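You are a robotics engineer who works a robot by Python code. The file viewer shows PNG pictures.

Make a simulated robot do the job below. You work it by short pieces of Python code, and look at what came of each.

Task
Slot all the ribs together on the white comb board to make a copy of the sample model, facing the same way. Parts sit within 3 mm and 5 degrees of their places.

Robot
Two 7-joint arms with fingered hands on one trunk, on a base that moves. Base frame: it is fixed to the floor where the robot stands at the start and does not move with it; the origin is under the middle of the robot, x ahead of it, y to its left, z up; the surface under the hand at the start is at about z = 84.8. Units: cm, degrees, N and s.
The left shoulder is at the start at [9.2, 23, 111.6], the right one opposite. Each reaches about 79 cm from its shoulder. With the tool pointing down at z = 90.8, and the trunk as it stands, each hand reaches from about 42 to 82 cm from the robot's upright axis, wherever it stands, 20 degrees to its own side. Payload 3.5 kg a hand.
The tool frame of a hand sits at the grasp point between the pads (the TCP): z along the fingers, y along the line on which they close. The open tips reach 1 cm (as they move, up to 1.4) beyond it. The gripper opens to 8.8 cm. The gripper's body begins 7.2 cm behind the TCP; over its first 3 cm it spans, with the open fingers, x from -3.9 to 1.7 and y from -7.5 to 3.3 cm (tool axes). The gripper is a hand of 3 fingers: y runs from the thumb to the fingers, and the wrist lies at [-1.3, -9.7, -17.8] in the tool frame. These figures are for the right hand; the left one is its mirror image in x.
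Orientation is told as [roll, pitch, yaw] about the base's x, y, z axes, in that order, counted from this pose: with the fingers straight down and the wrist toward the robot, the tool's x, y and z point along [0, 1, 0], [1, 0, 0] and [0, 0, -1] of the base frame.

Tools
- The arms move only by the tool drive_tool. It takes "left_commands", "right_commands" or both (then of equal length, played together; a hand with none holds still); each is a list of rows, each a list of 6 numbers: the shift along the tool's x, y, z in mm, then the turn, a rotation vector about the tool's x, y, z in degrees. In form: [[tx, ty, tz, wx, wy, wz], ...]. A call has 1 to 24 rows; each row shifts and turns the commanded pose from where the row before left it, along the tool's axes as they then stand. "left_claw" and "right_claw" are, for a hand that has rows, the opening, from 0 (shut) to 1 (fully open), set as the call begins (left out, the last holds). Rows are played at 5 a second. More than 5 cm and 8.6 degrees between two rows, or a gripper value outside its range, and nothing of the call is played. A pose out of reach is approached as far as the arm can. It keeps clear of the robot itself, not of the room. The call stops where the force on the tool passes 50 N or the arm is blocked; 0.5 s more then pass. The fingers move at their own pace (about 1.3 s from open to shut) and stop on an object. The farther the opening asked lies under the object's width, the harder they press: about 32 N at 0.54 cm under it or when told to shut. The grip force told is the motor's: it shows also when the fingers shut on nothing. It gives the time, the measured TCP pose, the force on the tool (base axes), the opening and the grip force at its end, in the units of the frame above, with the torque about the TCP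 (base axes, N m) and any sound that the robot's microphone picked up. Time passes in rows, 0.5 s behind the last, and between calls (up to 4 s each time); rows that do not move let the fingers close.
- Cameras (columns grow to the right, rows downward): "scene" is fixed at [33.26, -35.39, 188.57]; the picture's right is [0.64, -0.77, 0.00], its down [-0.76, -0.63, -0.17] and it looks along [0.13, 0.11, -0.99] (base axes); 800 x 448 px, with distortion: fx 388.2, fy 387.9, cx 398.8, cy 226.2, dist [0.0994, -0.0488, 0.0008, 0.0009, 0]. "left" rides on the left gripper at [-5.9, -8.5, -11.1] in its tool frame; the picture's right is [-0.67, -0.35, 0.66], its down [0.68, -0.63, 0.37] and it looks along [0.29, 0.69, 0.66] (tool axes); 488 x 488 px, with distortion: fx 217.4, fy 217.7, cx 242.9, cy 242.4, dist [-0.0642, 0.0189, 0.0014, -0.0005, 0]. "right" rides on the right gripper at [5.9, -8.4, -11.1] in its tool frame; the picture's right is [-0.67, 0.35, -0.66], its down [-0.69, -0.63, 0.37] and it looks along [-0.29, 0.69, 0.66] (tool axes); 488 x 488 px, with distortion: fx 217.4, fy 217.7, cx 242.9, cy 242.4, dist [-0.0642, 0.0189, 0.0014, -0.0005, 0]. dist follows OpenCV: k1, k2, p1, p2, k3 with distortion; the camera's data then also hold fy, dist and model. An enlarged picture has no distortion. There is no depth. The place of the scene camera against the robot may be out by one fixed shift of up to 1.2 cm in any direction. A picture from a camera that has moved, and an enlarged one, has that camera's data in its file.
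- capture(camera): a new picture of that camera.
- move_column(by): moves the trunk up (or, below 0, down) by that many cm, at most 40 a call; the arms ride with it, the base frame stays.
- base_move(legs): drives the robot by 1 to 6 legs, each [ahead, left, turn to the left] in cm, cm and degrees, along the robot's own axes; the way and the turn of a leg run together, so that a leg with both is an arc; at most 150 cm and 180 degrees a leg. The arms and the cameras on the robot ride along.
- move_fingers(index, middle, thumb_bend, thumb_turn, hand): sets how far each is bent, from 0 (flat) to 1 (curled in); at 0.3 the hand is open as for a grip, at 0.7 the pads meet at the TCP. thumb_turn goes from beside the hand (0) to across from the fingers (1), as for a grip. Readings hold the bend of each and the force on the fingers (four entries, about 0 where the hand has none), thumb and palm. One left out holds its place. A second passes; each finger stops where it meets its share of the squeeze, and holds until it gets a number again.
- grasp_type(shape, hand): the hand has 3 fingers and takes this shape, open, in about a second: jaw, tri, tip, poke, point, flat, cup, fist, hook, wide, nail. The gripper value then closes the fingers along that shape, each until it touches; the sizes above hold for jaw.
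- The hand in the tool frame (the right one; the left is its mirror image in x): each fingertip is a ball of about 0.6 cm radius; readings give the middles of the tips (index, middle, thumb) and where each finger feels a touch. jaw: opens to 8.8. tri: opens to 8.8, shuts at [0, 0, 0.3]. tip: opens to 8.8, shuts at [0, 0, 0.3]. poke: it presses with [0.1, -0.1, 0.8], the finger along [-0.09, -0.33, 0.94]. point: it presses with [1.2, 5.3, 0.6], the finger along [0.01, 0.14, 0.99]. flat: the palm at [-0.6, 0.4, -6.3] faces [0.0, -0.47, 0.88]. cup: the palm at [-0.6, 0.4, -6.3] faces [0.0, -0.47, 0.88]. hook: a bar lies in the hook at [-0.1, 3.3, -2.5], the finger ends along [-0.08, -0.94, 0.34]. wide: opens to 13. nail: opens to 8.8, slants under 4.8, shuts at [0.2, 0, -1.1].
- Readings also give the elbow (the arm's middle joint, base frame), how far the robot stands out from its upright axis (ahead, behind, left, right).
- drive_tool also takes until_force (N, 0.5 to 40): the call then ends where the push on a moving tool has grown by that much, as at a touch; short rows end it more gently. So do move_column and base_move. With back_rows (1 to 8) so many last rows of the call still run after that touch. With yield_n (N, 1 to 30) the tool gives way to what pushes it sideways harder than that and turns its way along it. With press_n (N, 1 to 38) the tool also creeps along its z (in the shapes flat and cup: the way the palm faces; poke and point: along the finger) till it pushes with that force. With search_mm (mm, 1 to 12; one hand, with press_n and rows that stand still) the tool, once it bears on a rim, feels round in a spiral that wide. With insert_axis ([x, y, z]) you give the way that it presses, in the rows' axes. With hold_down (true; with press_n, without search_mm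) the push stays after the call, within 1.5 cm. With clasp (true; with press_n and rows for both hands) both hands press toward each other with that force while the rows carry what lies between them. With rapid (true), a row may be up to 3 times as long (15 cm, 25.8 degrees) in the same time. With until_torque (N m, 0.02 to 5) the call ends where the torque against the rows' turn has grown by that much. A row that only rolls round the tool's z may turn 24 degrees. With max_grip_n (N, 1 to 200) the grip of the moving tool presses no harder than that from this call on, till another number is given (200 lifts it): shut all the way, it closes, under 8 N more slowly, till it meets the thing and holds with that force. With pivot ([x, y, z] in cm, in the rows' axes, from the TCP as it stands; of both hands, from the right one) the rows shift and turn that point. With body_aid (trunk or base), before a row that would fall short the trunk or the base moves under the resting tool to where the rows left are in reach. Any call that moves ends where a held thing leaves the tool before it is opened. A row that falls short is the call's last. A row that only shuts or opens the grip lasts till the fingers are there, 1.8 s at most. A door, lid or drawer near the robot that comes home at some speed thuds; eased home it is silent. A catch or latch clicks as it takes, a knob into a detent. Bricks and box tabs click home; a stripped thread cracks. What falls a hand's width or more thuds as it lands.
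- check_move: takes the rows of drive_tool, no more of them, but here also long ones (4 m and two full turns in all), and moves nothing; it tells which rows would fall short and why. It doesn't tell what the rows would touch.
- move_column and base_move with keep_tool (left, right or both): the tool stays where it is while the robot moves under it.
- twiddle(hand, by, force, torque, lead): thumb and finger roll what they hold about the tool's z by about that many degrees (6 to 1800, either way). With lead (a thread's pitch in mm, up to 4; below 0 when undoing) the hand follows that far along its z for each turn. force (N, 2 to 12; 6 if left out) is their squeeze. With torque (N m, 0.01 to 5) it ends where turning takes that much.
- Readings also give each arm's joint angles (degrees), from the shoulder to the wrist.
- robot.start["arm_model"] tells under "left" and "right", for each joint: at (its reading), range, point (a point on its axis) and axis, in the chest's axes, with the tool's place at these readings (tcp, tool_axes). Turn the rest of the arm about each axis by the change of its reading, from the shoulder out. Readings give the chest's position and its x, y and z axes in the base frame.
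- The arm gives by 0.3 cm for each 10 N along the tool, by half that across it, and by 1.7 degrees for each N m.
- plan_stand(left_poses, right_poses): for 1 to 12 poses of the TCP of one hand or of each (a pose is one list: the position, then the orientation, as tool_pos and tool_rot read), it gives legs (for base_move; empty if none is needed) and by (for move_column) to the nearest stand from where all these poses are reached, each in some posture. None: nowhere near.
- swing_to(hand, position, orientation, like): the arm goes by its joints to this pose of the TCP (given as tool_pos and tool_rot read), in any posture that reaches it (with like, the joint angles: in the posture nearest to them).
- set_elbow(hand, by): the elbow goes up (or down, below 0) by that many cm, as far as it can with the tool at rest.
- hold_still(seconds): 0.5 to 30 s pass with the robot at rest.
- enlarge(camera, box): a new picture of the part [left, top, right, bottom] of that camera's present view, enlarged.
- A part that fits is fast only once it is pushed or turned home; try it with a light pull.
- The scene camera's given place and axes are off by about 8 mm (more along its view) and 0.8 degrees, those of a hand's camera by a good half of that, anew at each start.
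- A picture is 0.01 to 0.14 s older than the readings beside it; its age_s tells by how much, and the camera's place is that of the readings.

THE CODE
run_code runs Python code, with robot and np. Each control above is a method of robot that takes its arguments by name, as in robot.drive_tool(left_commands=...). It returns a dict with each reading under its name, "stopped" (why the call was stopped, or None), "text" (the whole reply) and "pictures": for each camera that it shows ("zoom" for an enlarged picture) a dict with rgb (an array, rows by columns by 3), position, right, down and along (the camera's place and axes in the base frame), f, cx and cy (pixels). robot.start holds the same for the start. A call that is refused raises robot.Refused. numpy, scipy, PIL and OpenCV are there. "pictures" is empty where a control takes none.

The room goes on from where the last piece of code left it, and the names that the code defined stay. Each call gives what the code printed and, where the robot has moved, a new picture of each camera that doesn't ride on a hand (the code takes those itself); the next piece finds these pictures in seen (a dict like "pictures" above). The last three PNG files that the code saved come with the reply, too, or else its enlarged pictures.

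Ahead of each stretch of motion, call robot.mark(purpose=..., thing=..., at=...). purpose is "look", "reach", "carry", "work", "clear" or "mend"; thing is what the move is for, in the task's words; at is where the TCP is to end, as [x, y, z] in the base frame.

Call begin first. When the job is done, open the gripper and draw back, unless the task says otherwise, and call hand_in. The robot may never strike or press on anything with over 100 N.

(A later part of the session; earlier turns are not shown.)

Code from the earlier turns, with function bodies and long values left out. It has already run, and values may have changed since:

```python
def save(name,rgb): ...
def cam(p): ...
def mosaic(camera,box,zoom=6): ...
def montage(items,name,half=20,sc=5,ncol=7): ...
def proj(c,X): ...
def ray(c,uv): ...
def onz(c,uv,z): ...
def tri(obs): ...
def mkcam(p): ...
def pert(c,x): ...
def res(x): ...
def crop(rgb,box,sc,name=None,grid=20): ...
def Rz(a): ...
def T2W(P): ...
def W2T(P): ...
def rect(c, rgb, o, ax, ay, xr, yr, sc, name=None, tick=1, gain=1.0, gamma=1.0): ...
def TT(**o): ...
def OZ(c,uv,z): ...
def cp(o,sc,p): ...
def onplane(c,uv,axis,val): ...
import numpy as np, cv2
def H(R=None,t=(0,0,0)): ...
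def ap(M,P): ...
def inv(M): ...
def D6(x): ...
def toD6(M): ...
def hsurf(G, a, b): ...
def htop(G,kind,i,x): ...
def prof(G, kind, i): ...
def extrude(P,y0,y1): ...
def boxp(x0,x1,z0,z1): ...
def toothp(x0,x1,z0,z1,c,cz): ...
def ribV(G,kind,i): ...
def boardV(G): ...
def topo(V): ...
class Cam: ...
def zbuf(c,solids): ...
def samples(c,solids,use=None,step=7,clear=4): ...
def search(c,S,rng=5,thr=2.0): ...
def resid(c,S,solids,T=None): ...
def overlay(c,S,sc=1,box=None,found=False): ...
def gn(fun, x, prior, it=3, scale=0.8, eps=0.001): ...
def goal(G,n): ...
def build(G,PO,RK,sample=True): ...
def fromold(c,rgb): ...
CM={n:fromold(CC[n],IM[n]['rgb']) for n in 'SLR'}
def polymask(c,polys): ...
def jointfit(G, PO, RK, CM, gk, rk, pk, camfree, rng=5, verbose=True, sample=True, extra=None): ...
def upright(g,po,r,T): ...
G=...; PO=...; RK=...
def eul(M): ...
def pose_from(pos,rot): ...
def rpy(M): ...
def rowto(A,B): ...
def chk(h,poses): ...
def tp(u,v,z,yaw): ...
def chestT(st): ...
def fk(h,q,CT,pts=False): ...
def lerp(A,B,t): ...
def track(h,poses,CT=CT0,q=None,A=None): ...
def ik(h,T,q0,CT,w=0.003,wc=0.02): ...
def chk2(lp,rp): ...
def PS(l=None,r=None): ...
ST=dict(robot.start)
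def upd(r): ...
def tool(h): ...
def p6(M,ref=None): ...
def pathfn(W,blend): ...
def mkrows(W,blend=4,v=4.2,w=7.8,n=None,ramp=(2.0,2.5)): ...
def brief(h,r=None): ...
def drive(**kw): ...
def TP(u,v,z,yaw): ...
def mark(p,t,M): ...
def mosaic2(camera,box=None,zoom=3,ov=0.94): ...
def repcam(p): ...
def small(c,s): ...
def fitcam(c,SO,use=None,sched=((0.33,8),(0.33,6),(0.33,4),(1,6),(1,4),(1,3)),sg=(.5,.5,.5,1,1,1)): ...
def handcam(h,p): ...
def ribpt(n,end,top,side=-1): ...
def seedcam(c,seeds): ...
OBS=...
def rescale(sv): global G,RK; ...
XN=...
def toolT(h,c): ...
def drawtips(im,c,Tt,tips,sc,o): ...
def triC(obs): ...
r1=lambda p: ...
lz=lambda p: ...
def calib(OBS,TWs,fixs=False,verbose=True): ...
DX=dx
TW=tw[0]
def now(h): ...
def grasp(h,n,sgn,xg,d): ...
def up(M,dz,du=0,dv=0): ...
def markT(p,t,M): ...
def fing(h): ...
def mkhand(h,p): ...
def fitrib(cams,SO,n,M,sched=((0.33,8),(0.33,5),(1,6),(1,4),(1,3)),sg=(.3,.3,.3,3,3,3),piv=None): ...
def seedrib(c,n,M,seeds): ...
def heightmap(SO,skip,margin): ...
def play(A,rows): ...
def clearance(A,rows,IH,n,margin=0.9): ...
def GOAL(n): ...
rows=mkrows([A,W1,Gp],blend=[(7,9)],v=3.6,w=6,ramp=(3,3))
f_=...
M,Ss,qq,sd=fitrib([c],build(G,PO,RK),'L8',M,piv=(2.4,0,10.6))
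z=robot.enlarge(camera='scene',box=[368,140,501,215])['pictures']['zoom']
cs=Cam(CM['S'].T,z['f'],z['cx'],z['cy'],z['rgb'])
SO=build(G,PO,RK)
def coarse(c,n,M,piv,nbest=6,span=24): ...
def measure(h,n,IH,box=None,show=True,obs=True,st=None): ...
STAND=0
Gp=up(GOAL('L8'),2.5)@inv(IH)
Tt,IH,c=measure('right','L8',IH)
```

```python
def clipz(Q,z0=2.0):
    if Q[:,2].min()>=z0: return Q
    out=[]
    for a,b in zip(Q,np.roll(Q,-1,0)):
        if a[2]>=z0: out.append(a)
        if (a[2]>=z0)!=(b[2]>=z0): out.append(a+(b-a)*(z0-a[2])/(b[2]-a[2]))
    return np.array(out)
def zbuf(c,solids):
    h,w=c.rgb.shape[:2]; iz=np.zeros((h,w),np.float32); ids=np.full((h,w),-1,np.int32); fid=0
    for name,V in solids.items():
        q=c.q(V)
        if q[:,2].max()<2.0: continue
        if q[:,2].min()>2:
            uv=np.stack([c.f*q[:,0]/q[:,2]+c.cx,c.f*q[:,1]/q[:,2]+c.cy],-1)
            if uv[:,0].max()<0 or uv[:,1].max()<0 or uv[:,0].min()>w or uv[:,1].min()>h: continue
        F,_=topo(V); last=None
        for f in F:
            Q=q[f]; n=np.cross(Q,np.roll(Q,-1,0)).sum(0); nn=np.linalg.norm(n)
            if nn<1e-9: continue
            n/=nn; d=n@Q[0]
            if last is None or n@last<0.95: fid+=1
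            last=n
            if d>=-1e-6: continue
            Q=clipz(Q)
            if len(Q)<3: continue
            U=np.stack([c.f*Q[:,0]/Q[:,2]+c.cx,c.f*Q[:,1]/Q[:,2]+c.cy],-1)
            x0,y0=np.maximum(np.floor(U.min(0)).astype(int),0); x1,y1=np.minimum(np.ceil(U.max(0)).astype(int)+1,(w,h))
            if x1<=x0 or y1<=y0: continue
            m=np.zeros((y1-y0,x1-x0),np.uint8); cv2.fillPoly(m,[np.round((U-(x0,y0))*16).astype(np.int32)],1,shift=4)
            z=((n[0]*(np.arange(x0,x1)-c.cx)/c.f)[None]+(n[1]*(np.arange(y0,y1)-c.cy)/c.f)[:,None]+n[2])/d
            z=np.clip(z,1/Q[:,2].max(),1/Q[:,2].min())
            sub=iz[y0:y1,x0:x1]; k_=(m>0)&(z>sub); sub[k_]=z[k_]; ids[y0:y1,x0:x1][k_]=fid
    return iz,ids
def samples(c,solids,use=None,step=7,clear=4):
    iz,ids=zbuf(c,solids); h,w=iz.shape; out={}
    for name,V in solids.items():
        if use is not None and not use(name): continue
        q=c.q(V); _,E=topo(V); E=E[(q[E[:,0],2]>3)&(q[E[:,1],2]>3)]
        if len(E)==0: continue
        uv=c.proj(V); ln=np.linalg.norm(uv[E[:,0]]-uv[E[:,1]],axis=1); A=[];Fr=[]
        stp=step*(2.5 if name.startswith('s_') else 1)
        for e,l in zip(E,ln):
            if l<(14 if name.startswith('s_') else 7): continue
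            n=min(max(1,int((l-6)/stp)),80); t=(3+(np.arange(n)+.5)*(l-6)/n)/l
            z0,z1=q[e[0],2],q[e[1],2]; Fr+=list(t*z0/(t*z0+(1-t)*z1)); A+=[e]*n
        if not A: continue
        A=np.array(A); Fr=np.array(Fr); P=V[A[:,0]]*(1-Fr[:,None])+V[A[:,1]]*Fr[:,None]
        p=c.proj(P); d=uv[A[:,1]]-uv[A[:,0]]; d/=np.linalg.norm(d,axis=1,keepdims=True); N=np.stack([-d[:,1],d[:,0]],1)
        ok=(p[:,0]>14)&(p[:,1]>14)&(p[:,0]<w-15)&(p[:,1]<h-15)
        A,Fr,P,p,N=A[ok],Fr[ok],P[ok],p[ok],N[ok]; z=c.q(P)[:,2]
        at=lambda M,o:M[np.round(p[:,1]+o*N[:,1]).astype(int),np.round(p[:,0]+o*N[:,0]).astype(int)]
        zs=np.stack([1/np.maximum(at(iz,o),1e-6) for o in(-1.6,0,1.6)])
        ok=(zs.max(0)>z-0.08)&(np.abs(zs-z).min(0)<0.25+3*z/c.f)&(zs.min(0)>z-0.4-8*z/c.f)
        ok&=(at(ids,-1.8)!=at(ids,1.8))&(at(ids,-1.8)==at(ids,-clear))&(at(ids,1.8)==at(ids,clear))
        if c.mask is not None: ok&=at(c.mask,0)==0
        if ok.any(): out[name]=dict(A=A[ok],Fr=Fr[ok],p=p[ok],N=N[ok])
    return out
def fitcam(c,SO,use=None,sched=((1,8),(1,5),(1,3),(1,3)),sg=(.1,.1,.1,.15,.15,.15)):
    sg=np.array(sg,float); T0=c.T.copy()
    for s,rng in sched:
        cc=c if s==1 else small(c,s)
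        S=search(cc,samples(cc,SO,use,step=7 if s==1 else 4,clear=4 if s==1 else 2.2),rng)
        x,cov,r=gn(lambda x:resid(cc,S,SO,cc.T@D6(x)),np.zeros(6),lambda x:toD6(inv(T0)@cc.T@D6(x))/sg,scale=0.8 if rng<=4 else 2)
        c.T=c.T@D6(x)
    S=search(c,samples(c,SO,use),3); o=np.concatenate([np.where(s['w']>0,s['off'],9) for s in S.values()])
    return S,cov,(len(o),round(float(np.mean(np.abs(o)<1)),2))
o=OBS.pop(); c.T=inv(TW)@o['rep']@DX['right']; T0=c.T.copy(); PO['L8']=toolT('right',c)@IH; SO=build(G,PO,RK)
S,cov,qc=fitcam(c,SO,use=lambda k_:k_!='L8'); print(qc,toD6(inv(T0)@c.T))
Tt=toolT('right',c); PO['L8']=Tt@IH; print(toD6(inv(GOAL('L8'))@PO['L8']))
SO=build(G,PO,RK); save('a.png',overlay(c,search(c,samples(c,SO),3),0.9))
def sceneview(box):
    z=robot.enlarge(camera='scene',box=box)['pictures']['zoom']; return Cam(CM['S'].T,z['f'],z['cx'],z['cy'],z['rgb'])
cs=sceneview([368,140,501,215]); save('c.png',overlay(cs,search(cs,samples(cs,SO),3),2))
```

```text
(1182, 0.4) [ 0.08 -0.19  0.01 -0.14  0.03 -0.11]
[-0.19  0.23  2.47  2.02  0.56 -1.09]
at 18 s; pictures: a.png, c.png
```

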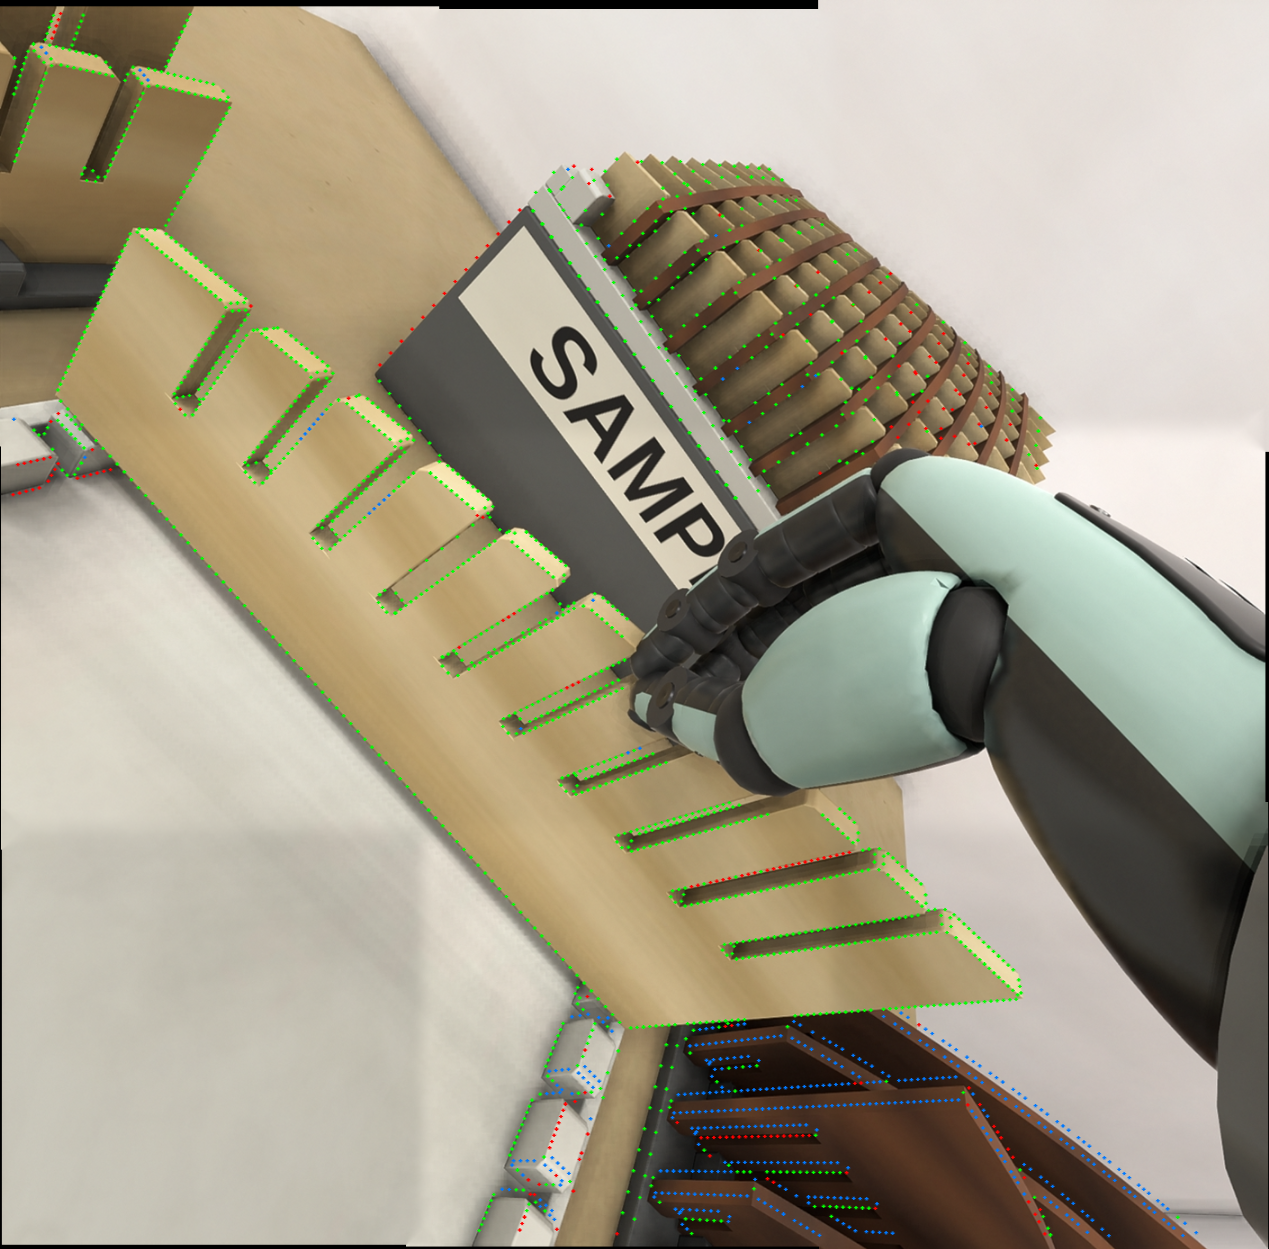

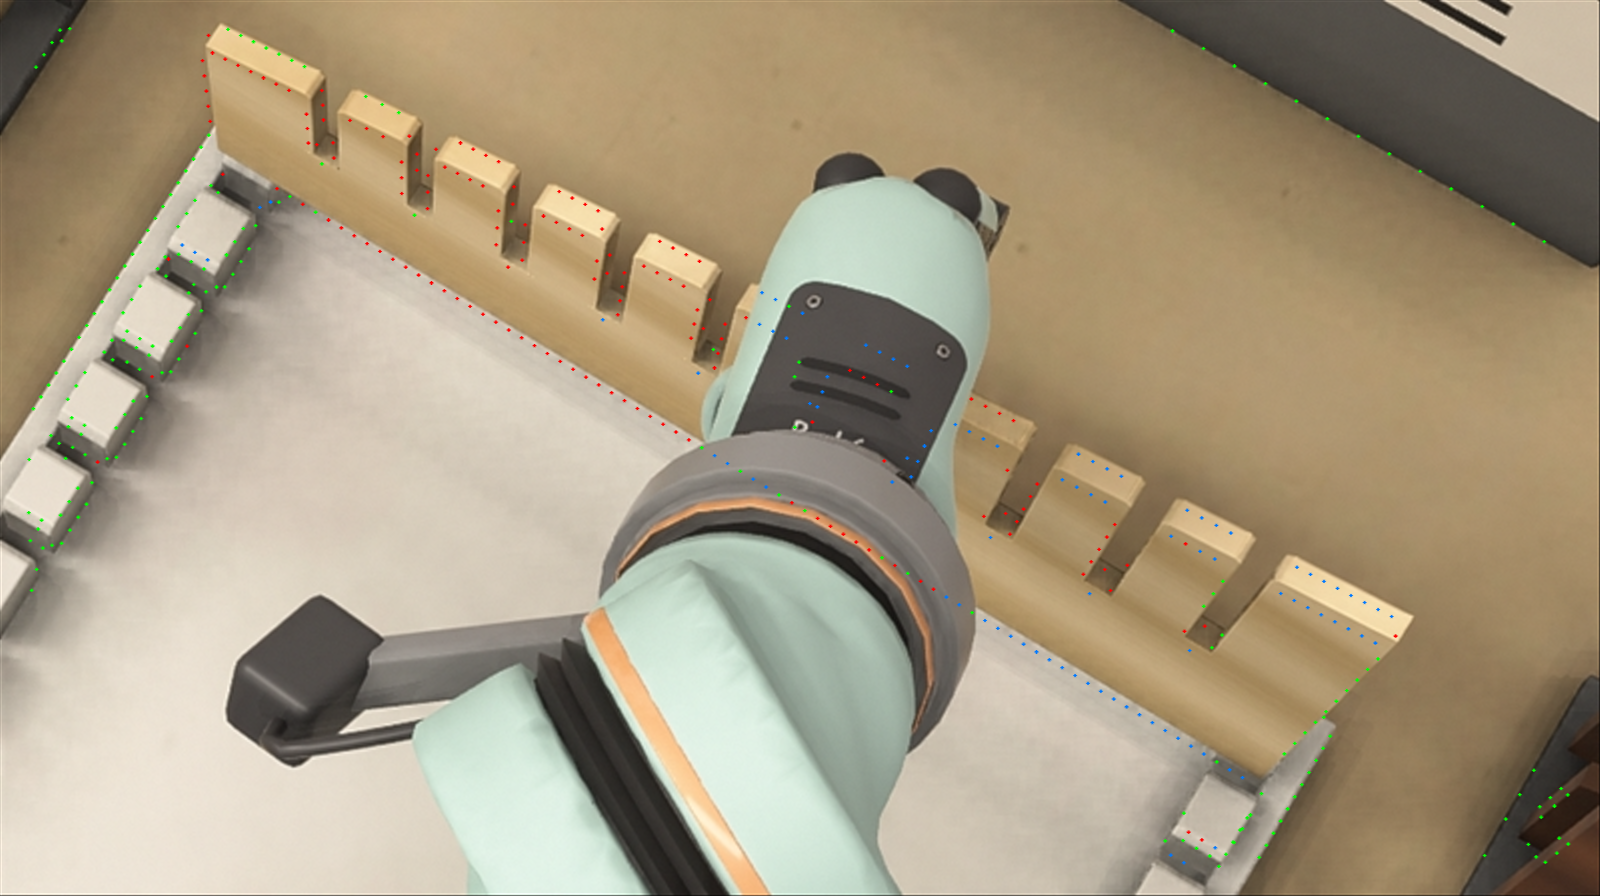

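```python
c_old=c; rep_old=o['rep']
p=mosaic2('right',[0,60,440,488]); print(p['age_s'],toD6(inv(rep_old)@repcam(p)))
c=mkhand('right',p); print(np.abs(cv2.GaussianBlur(c.rgb,(0,0),1).astype(int)-cv2.GaussianBlur(c_old.rgb,(0,0),1)).mean())
T0=c.T.copy(); SO=build(G,PO,RK)
for sched in [((1,8),(1,5),(1,3),(1,3)),((1,14),(1,12),(1,8),(1,5),(1,3),(1,3))]:
    c.T=T0.copy(); S,cov,qc=fitcam(c,SO,use=lambda k_:k_!='L8',sched=sched,sg=(.3,.3,.3,.5,.5,.5)); print(qc,toD6(inv(T0)@c.T))
M,Ss,qq,sd=fitrib([c],{},'L8',toolT('right',c)@IH,piv=(2.4,0,10.6)); print(qq,toD6(inv(GOAL('L8'))@M))
cs=sceneview([368,140,501,215])
M2,Ss,qq,sd=fitrib([cs],SO,'L8',M,piv=(2.4,0,10.6),sched=((1,8),(1,6),(1,4),(1,3))); print(qq,sd,toD6(inv(GOAL('L8'))@M2))
PO['L8']=M; SO=build(G,PO,RK); save('a.png',overlay(c,search(c,samples(c,SO),3),0.9)); save('c.png',overlay(cs,search(cs,samples(cs,SO),3),2))
```

```text
0.079 [0. 0. 0. 0. 0. 0.]
7.389173748732853
(1198, 0.4) [ 0.06 -0.23  0.   -0.19  0.05 -0.13]
(1193, 0.86) [ 0.26 -0.09  0.16  0.17 -0.36 -0.19]
(1132, 0.92) [-0.12  0.35  2.46  1.88  0.73 -0.64]
(329, 0.85) [0.01 0.04 0.12 0.08 0.22 0.07] [-0.12  0.37  2.44  1.97  0.65 -0.77]
at 18 s; pictures: a.png, c.png
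```

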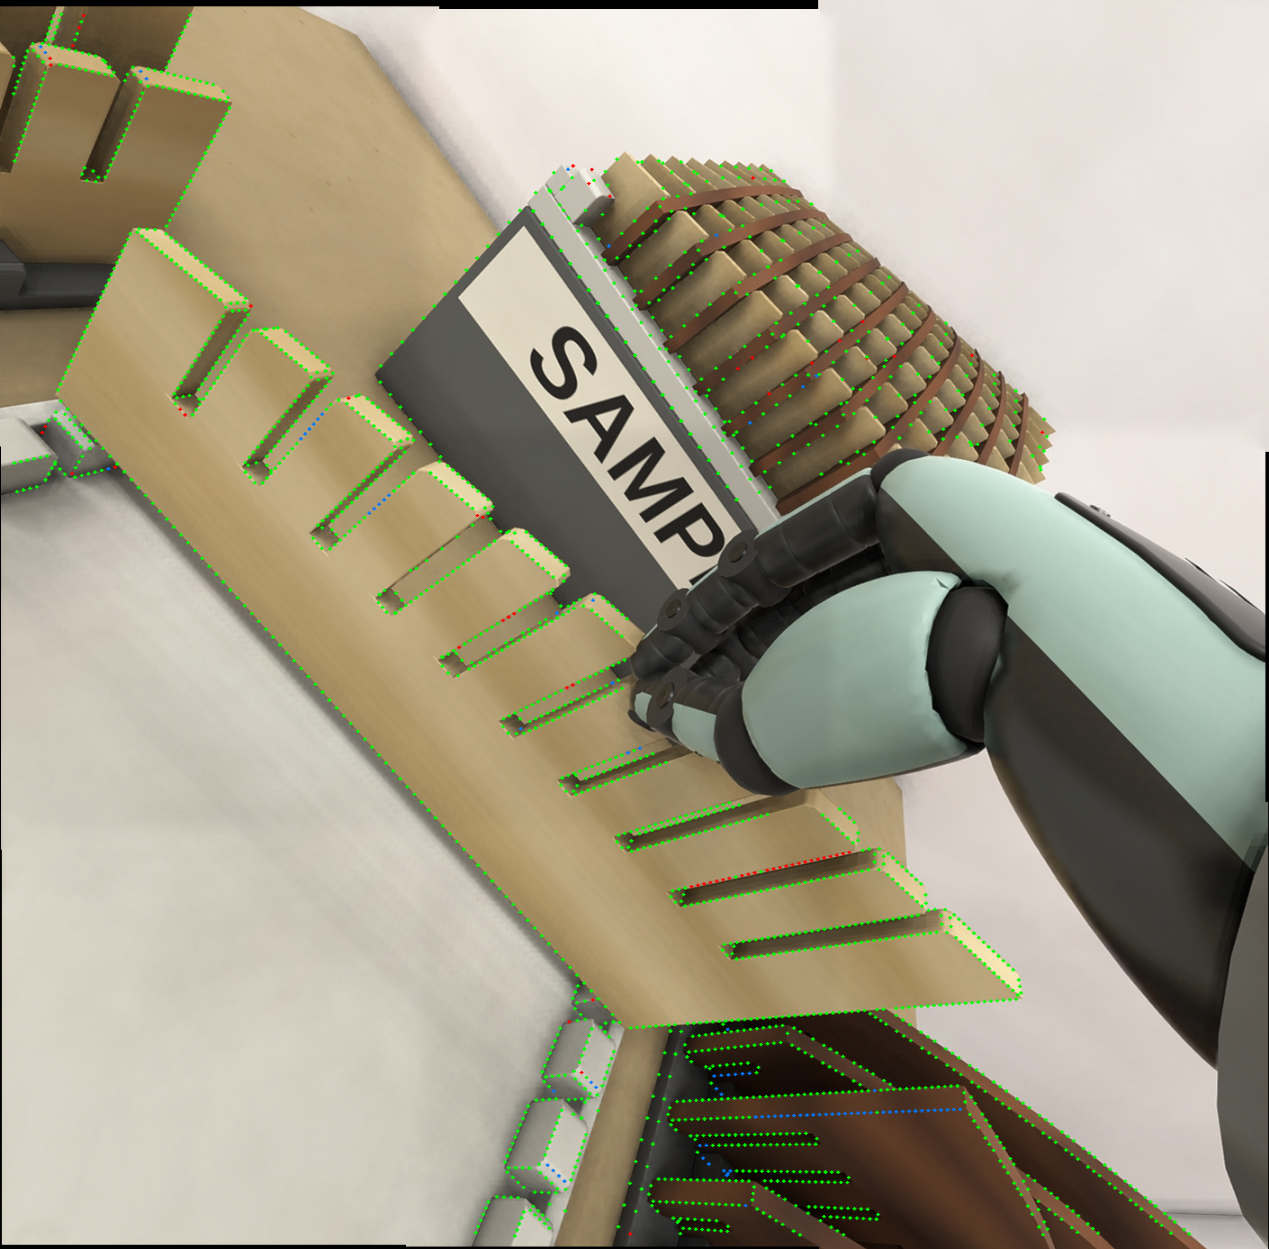

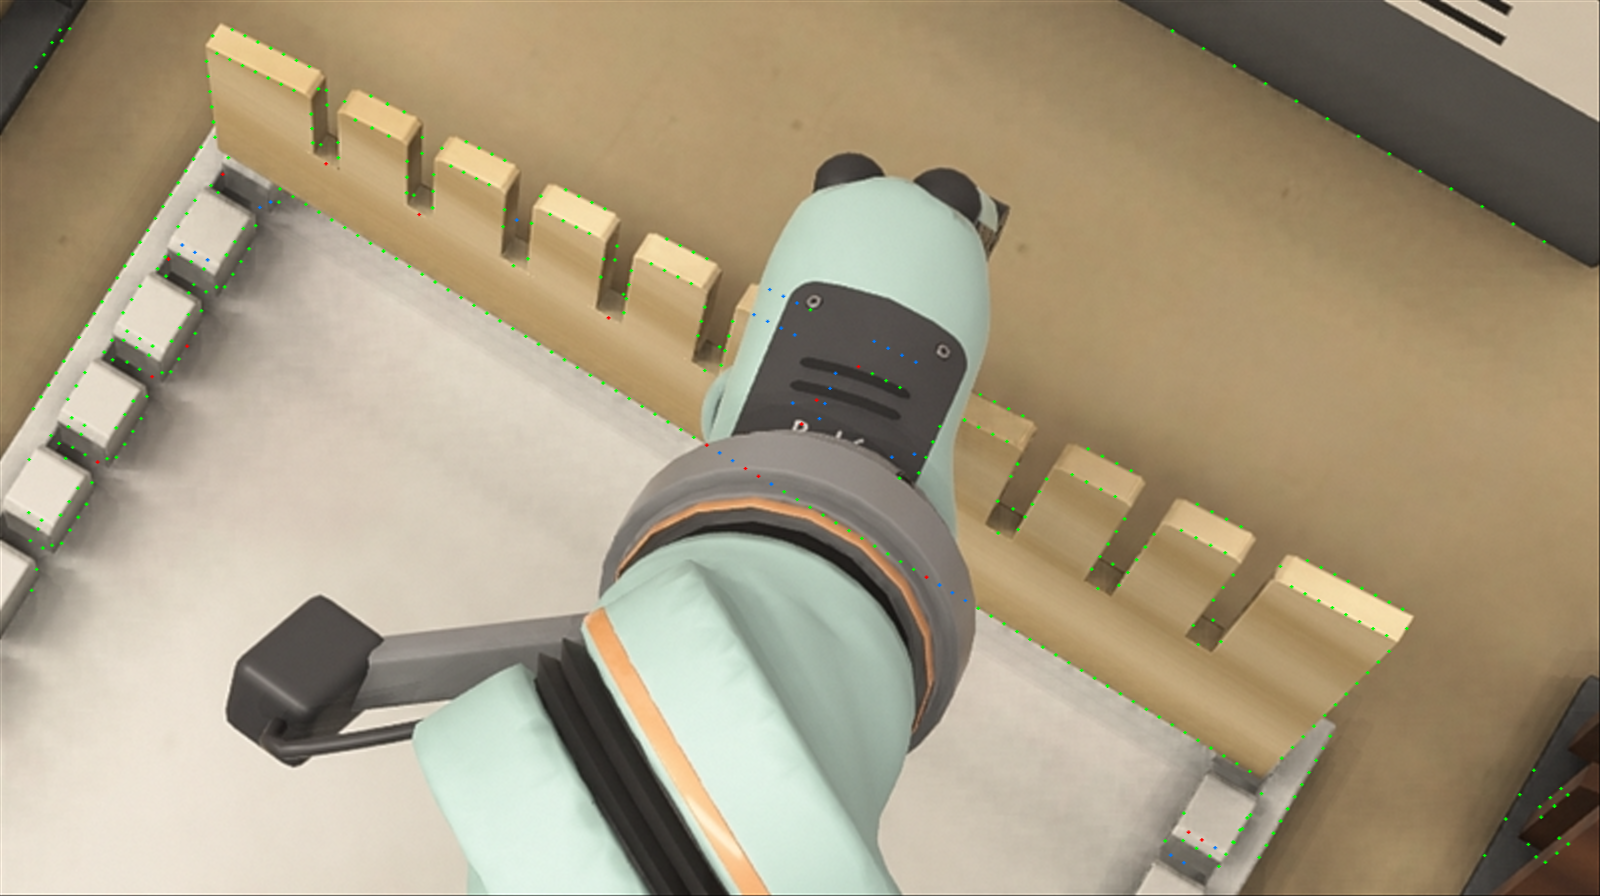

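```python
def fitcam2(c,SO,use=None):
    T0=c.T.copy(); best=None; rs=np.random.RandomState(0)
    for i in range(8):
        c.T=T0@D6(rs.randn(6)*[.15,.15,.15,.2,.2,.2]*(i>1))
        S,cov,q=fitcam(c,SO,use,sched=((1,14),(1,12),(1,8),(1,5),(1,3),(1,3)) if i!=1 else ((1,22),(1,18),(1,14),(1,8),(1,5),(1,3)),sg=(.3,.3,.3,.5,.5,.5))
        if best is None or q[1]>best[1][1]: best=(c.T.copy(),q)
        if q[1]>0.72: break
    c.T=best[0]; return best[1]
def measure(h,n,IH,box=None,show=True,obs=True,st=None):
    st=STAND if st is None else st
    p=mosaic2(h,box or ([0,60,440,488] if h=='right' else [48,60,488,488])); c=mkhand(h,p)
    PO[n]=toolT(h,c)@IH; piv=inv(IH)[:3,3]
    M,Ss,qq,sd=fitrib([c],{},n,PO[n],piv=piv); best=(M,qq)
    if qq[1]<0.7:
        for M0 in coarse(c,n,PO[n],piv):
            M,Ss,qq,sd=fitrib([c],{},n,M0,piv=piv)
            if qq[1]>best[1][1]: best=(M,qq)
            if qq[1]>0.75: break
    IH2=inv(toolT(h,c))@best[0]; PO[n]=best[0]; SO=build(G,PO,RK); T0=c.T.copy()
    qc=fitcam2(c,SO,use=lambda k_:k_!=n)
    Tt=toolT(h,c); PO[n]=Tt@IH2
    if obs and qc[1]>0.7: OBS.append(dict(h=h,rep=repcam(p),T=c.T,tool=tool(h),st=st))
    print('cam',qc,toD6(inv(T0)@c.T),'rib',best[1],'slip',toD6(inv(IH@H(None,piv))@IH2@H(None,piv)))
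    print('rib vs goal',toD6(inv(GOAL(n))@PO[n]))
    if show:
        SO=build(G,PO,RK); save('a.png',overlay(c,search(c,samples(c,SO),3),0.6))
    return Tt,IH2,c
OBS.append(dict(h='right',rep=repcam(p),T=c.T,tool=tool('right'),st=0))
Tt=toolT('right',c); IH=inv(Tt)@M
Gp=up(GOAL('L8'),2.05)@inv(IH); print(p6(Tt),p6(Gp))
markT('carry','light rib 9 (tallest)',Gp)
r=drive(right_commands=mkrows([Tt,Gp],v=0.4,w=1.2)); brief('right'); fing('right')
Tt,IH,c=measure('right','L8',IH); print(p6(Tt),eul(IH))
```

```text
[  5.23  -4.15  14.63  -3.83 -14.47   9.86] [  5.27  -4.13  14.25  -4.23 -12.49  10.6 ]
right T [  5.18  -4.14  14.28  -4.31 -12.42  10.13] F [0.3, -1.0, -1.7] M [-0.02, -0.01, 0.05] w 0.0 g 20.2 q [ 57  52 -15 101  77 -94  45] | stop: None | t 19.8
tips [[0.63, 0.23, 0.15], [-0.94, 0.51, 0.34], [0.15, -0.51, 0.18]] ff [25.5, 11.4, 0.1, 0.0, 19.5, 0.0] bend [0.71, 0.7, 0.7, 1.0] {'right_touch': [[0.69, 0.25, 0.4], [-0.94, 0.2, 0.3], [-0.08, -0.17, 0.31]]}
cam (1207, 0.88) [ 0.2  -0.17  0.13 -0.   -0.03 -0.01] rib (1125, 0.91) slip [-0.   -0.    0.   -0.05 -0.13 -0.27]
rib vs goal [ 0.05  0.08  2.11 -0.08 -0.18 -0.67]
[  5.34  -4.14  14.31  -4.27 -12.44  10.2 ] [   2.76   -2.08   10.83  166.91   -1.7  -169.42]
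at 20 s; pictures: scene, a.png
```

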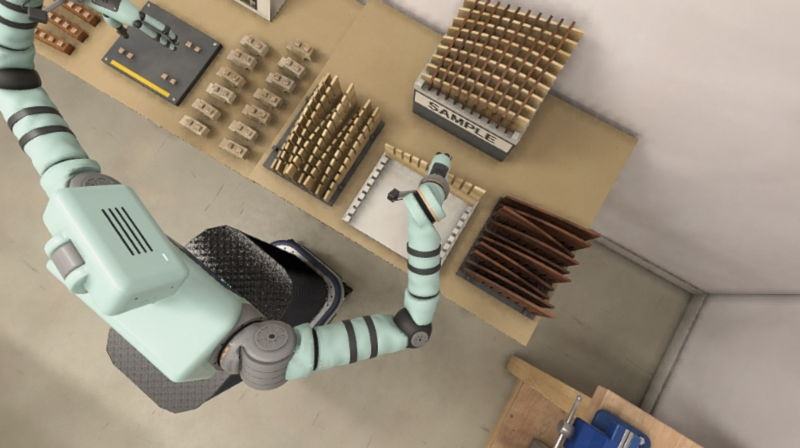

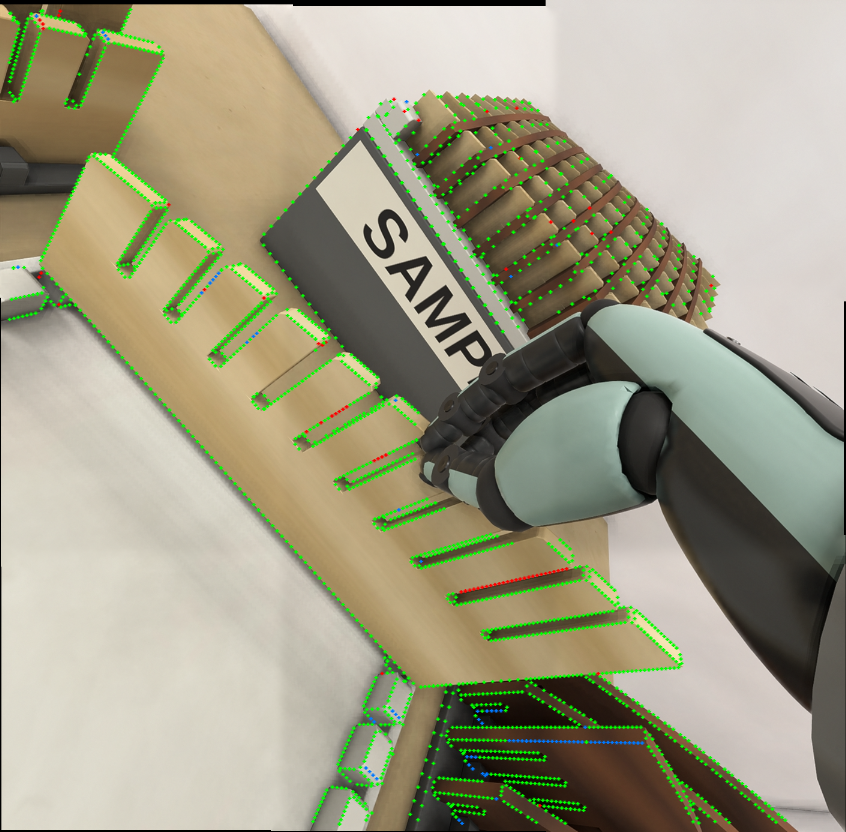

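```python
W=[Tt,up(GOAL('L8'),1.9)@inv(IH),up(GOAL('L8'),-0.15)@inv(IH)]
rows=[rowto(W[0],W[1])]+mkrows(W[1:],v=0.3,ramp=(1,1))
markT('carry','light rib 9 (tallest)',W[-1])
r=drive(right_commands=rows,until_force=3); brief('right'); fing('right')
Tt,IH,c=measure('right','L8',IH); print(p6(Tt),eul(IH))
```

```text
right T [  5.09  -4.    12.85  -4.11 -13.12  10.53] F [0.2, 0.0, -1.5] M [0.05, 0.01, 0.01] w 0.0 g 19.7 q [ 55  51 -14 102  75 -91  43] | stop: stopped in row 8 (right hand): the force on the tool changed by as much as was asked; the commanded pose now lies on the row's line, as far along as the tool got | t 21.9
tips [[0.63, 0.23, 0.15], [-0.94, 0.51, 0.34], [0.15, -0.51, 0.18]] ff [25.4, 11.2, 0.0, 0.1, 19.1, 0.0] bend [0.71, 0.7, 0.7, 1.0] {'right_touch': [[0.64, 0.31, 0.35], [-0.94, 0.19, 0.29], [-0.06, -0.18, 0.3]]}
cam (1184, 0.87) [ 0.02 -0.09  0.18 -0.04 -0.07  0.11] rib (1151, 0.88) slip [ 0.01 -0.   -0.03 -0.84  2.37  0.12]
rib vs goal [-0.52  0.02  0.67 -0.5   2.54 -0.02]
[  5.39  -4.1   12.79  -4.   -12.91  10.67] [   3.23   -2.14   10.71  166.05   -4.03 -168.98]
at 22 s; pictures: scene, a.png
```

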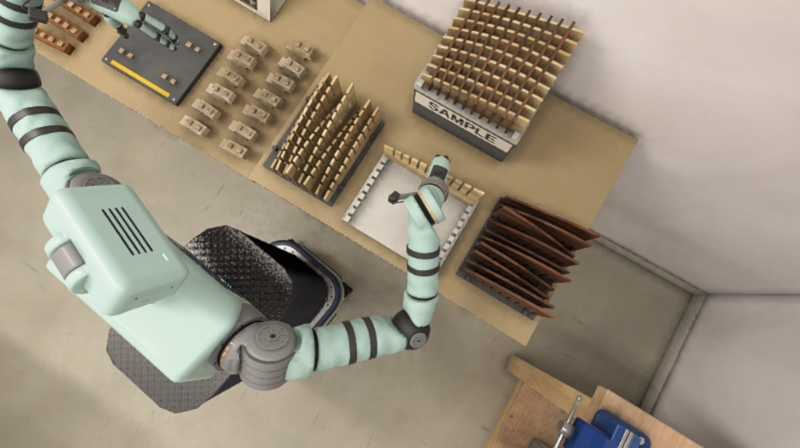

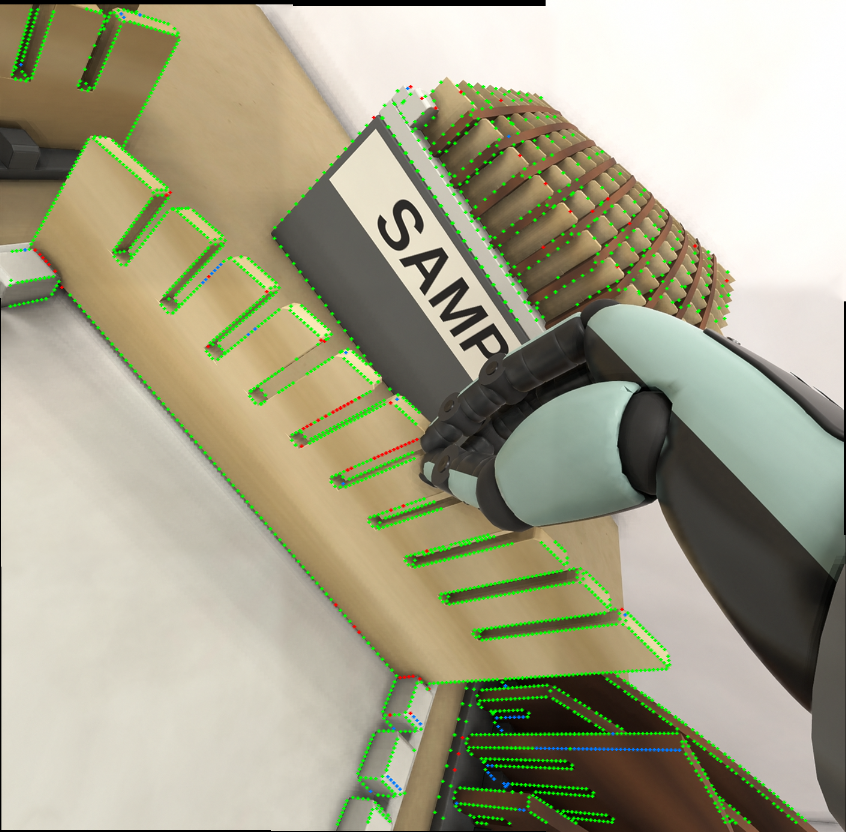

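```python
Gl=GOAL('L8')
W=[Tt,Gl@D6([0.0,0,0.72,0,2.4,0])@inv(IH),Gl@D6([0.0,0,-0.1,0,0,0])@inv(IH)]
rows=mkrows(W[:2],v=0.3,ramp=(1,1))+mkrows(W[1:],v=0.25,w=0.8,ramp=(1,1))
markT('work','light rib 9 (tallest)',W[-1])
r=drive(right_commands=rows,until_force=4); brief('right'); fing('right')
Tt,IH,c=measure('right','L8',IH); print(p6(Tt),eul(IH))
```

```text
right T [  4.92  -3.98  12.27  -6.81 -13.02  11.73] F [0.4, 2.3, 0.5] M [0.02, 0.0, 0.04] w 0.11 g 19.5 q [ 54  52 -15 103  73 -91  43] | stop: stopped in row 8 (right hand): the force on the tool changed by as much as was asked; the commanded pose now lies on the row's line, as far along as the tool got | t 24.3
tips [[0.54, 0.25, 0.23], [-0.93, 0.55, 0.32], [-0.12, -0.7, 0.14]] ff [16.2, 11.9, 0.0, 0.0, 17.7, 0.0] bend [0.71, 0.7, 0.68, 1.0] {'right_touch': [[0.53, 0.29, 0.41], [-0.8, 0.2, 0.36], [-0.24, -0.25, 0.22]]}
cam (1095, 0.85) [ 0.12 -0.08  0.11 -0.03 -0.06  0.01] rib (1141, 0.9) slip [ 0.19 -0.02  0.06  1.14  0.34 -0.51]
rib vs goal [ 0.06  0.01  0.1   1.11  0.22 -0.05]
[  5.08  -4.03  12.25  -6.78 -12.87  11.77] [   3.06   -1.94   10.7   167.14   -4.24 -168.41]
at 24 s; pictures: scene, a.png
```

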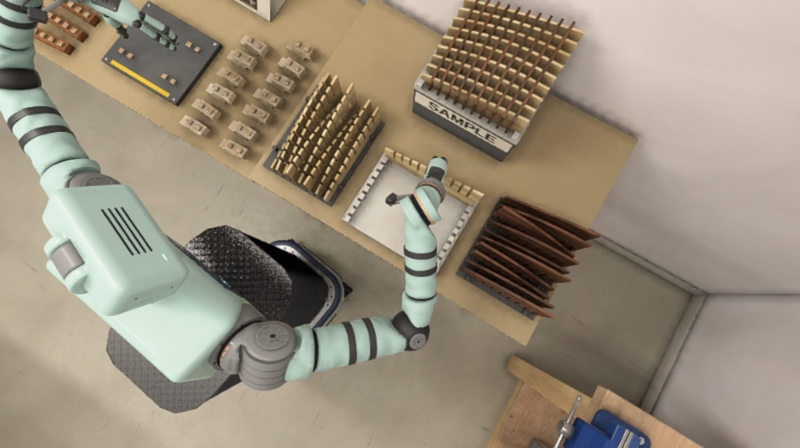

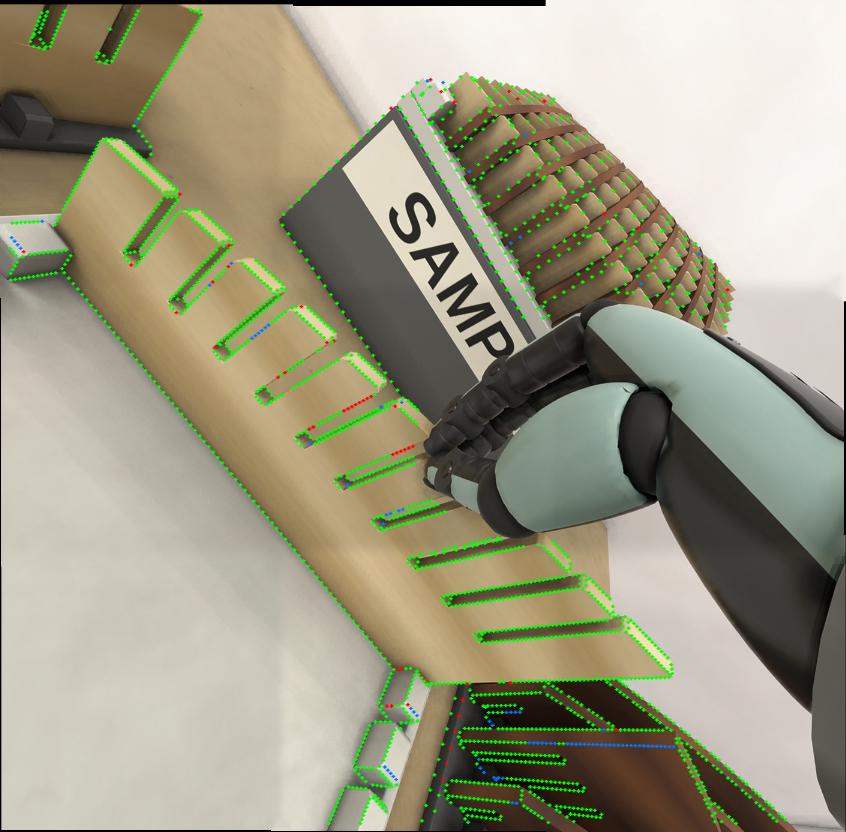

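```python
def tipview(h,name,sc=2):
    z=robot.enlarge(camera=h,box=[215,235,305,325] if h=='right' else [183,235,273,325])['pictures']['zoom']
    cz=Cam(XN[h]@DX[h],z['f'],z['cx'],z['cy'],z['rgb']); im=np.clip(255*(overlay(cz,{},sc)/255.)**0.6,0,255).astype(np.uint8)
    drawtips(im,cz,np.eye(4),ST[h+'_fingertips'],sc,(0,0)); save(name,im)
tipview('right','a.png',1.6)
markT('clear','light rib 9 (tallest)',Tt)
r=drive(right_commands=[[0.]*6]*2,right_claw=0,max_grip_n=6); brief('right'); fing('right')
tipview('right','b.png',1.6)
```

```text
right T [  4.93  -3.96  12.31  -6.91 -12.92  11.73] F [-0.6, 3.0, 1.0] M [-0.01, 0.04, 0.04] w 0.08 g 7.0 q [ 54  52 -15 103  73 -91  43] | stop: None | t 25.2
tips [[0.46, 0.28, 0.13], [-0.82, 0.59, 0.29], [-0.05, -0.65, 0.27]] ff [11.6, 6.3, 0.0, 0.0, 6.6, 0.0] bend [0.71, 0.69, 0.69, 1.0] {'right_touch': [[0.44, 0.36, 0.3], [-0.71, 0.31, 0.26], [-0.28, -0.15, 0.27]]}
at 25 s; pictures: scene, a.png, b.png
```

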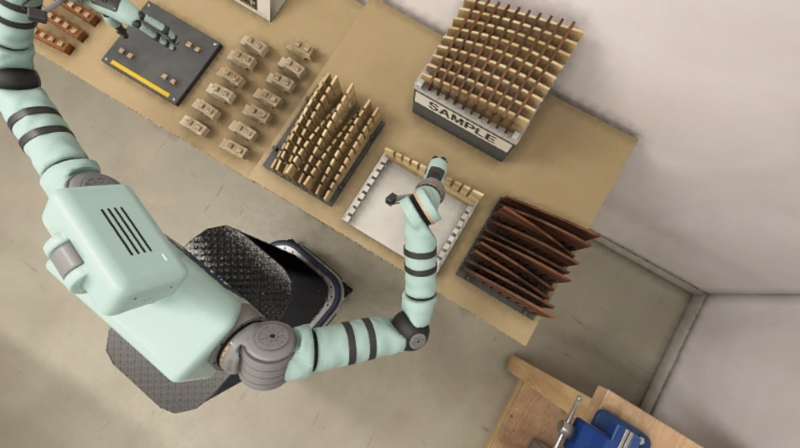

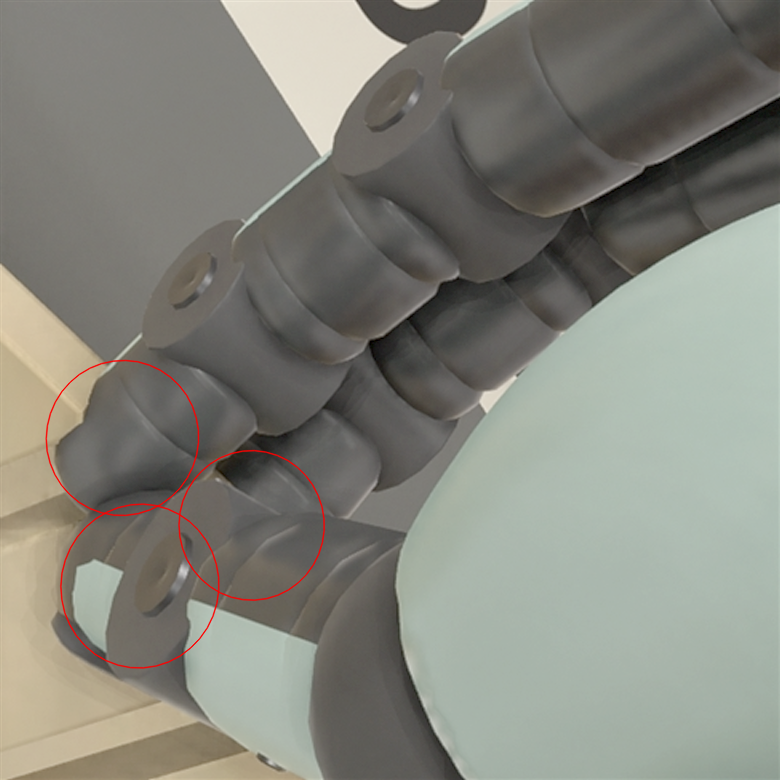

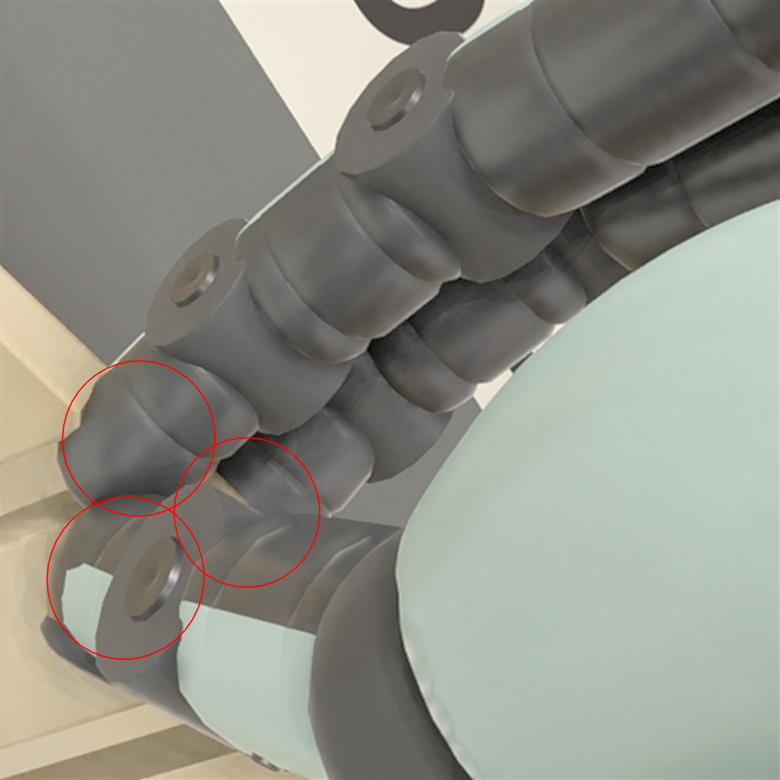

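```python
A=Tt; W1=up(A,7); W1[:3,:3]=pose_from((0,0,0),(0,0,15))[:3,:3]
markT('clear','light rib 9 (tallest)',W1)
r=drive(right_commands=[[0.]*6]*2+mkrows([A,up(A,2.5),W1],blend=1,v=3,w=5),right_claw=0.3); brief('right')
r=upd(robot.grasp_type(shape='tip',hand='right')); brief('right'); fing('right')
PO['L8']=GOAL('L8'); SO=build(G,PO,RK); cs=sceneview([368,130,501,205])
M2,Ss,qq,sd=fitrib([cs],SO,'L8',PO['L8'],sched=((1,6),(1,4),(1,3))); print(qq,toD6(inv(GOAL('L8'))@M2)); PO['L8']=M2
A=now('right'); Bg=PO['L7']@grasp('right','L7',-1,G['p'],0.95); P1=up(Bg,3.6)
rows=mkrows([A,up(P1,6,dv=-7),P1],blend=6); print(len(rows))
markT('reach','light rib 8',P1)
r=drive(right_commands=rows,right_claw=0.18); brief('right'); fing('right')
p=mosaic2('right',[0,160,400,488]); c=mkhand('right',p); T0=c.T.copy(); SO=build(G,PO,RK); print(fitcam2(c,SO),toD6(inv(T0)@c.T)); Tt=toolT('right',c); print(p6(Tt),p6(P1))
OBS.append(dict(h='right',rep=repcam(p),T=c.T,tool=tool('right'),st=0))
save('a.png',overlay(c,search(c,samples(c,SO),3),0.9)); tipview('right','b.png',1.6)
```

```text
right T [ 5.   -4.32 19.41  0.59  0.08 14.33] F [0.0, 0.3, 0.4] M [-0.04, 0.02, 0.02] w 2.66 g 0.0 q [  73   54  -20   86  101 -109   46] | stop: None | t 28.1
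right T [ 5.   -4.32 19.38  0.59 -0.02 14.33] F [-0.5, -0.2, -0.2] M [0.02, -0.03, -0.02] w 8.28 g 0.1 q [  73   54  -20   86  101 -109   46] | stop: None | t 29.0
tips [[0.06, 4.96, 0.23], [-0.78, -0.32, -3.62], [0.03, -4.97, 0.26]] ff [0.0, 0.0, 0.1, 0.1, 0.0, 0.0] bend [0.31, 0.9, 0.33, 0.98] {'right_touch': [[0.44, 0.36, 0.3], [-0.71, 0.31, 0.26], [-0.28, -0.15, 0.27]]}
(318, 0.58) [0.04 0.   0.02 0.08 0.   0.01]
14
right T [ 1.73 25.91 14.89 -0.13  0.3  90.33] F [0.4, -0.4, -0.2] M [0.01, -0.01, -0.01] w 1.61 g 0.0 q [  86   18  -27   67  120 -117   -2] | stop: None | t 32.4
tips [[0.13, 1.39, 0.3], [-0.58, -0.31, -3.98], [-0.03, -1.5, 0.27]] ff [0.0, 0.0, 0.0, 0.0, 0.0, 0.0] bend [0.63, 0.93, 0.63, 1.0] {'right_touch': [[0.44, 0.36, 0.3], [-0.71, 0.31, 0.26], [-0.28, -0.15, 0.27]]}
(2680, 0.82) [ 0.1  -0.11  0.05 -0.05 -0.07 -0.09]
[ 1.83 25.95 14.96 -0.12  0.42 90.36] [ 1.87 25.91 15.13 -0.    0.02 90.03]
at 32 s; pictures: scene, a.png, b.png
```

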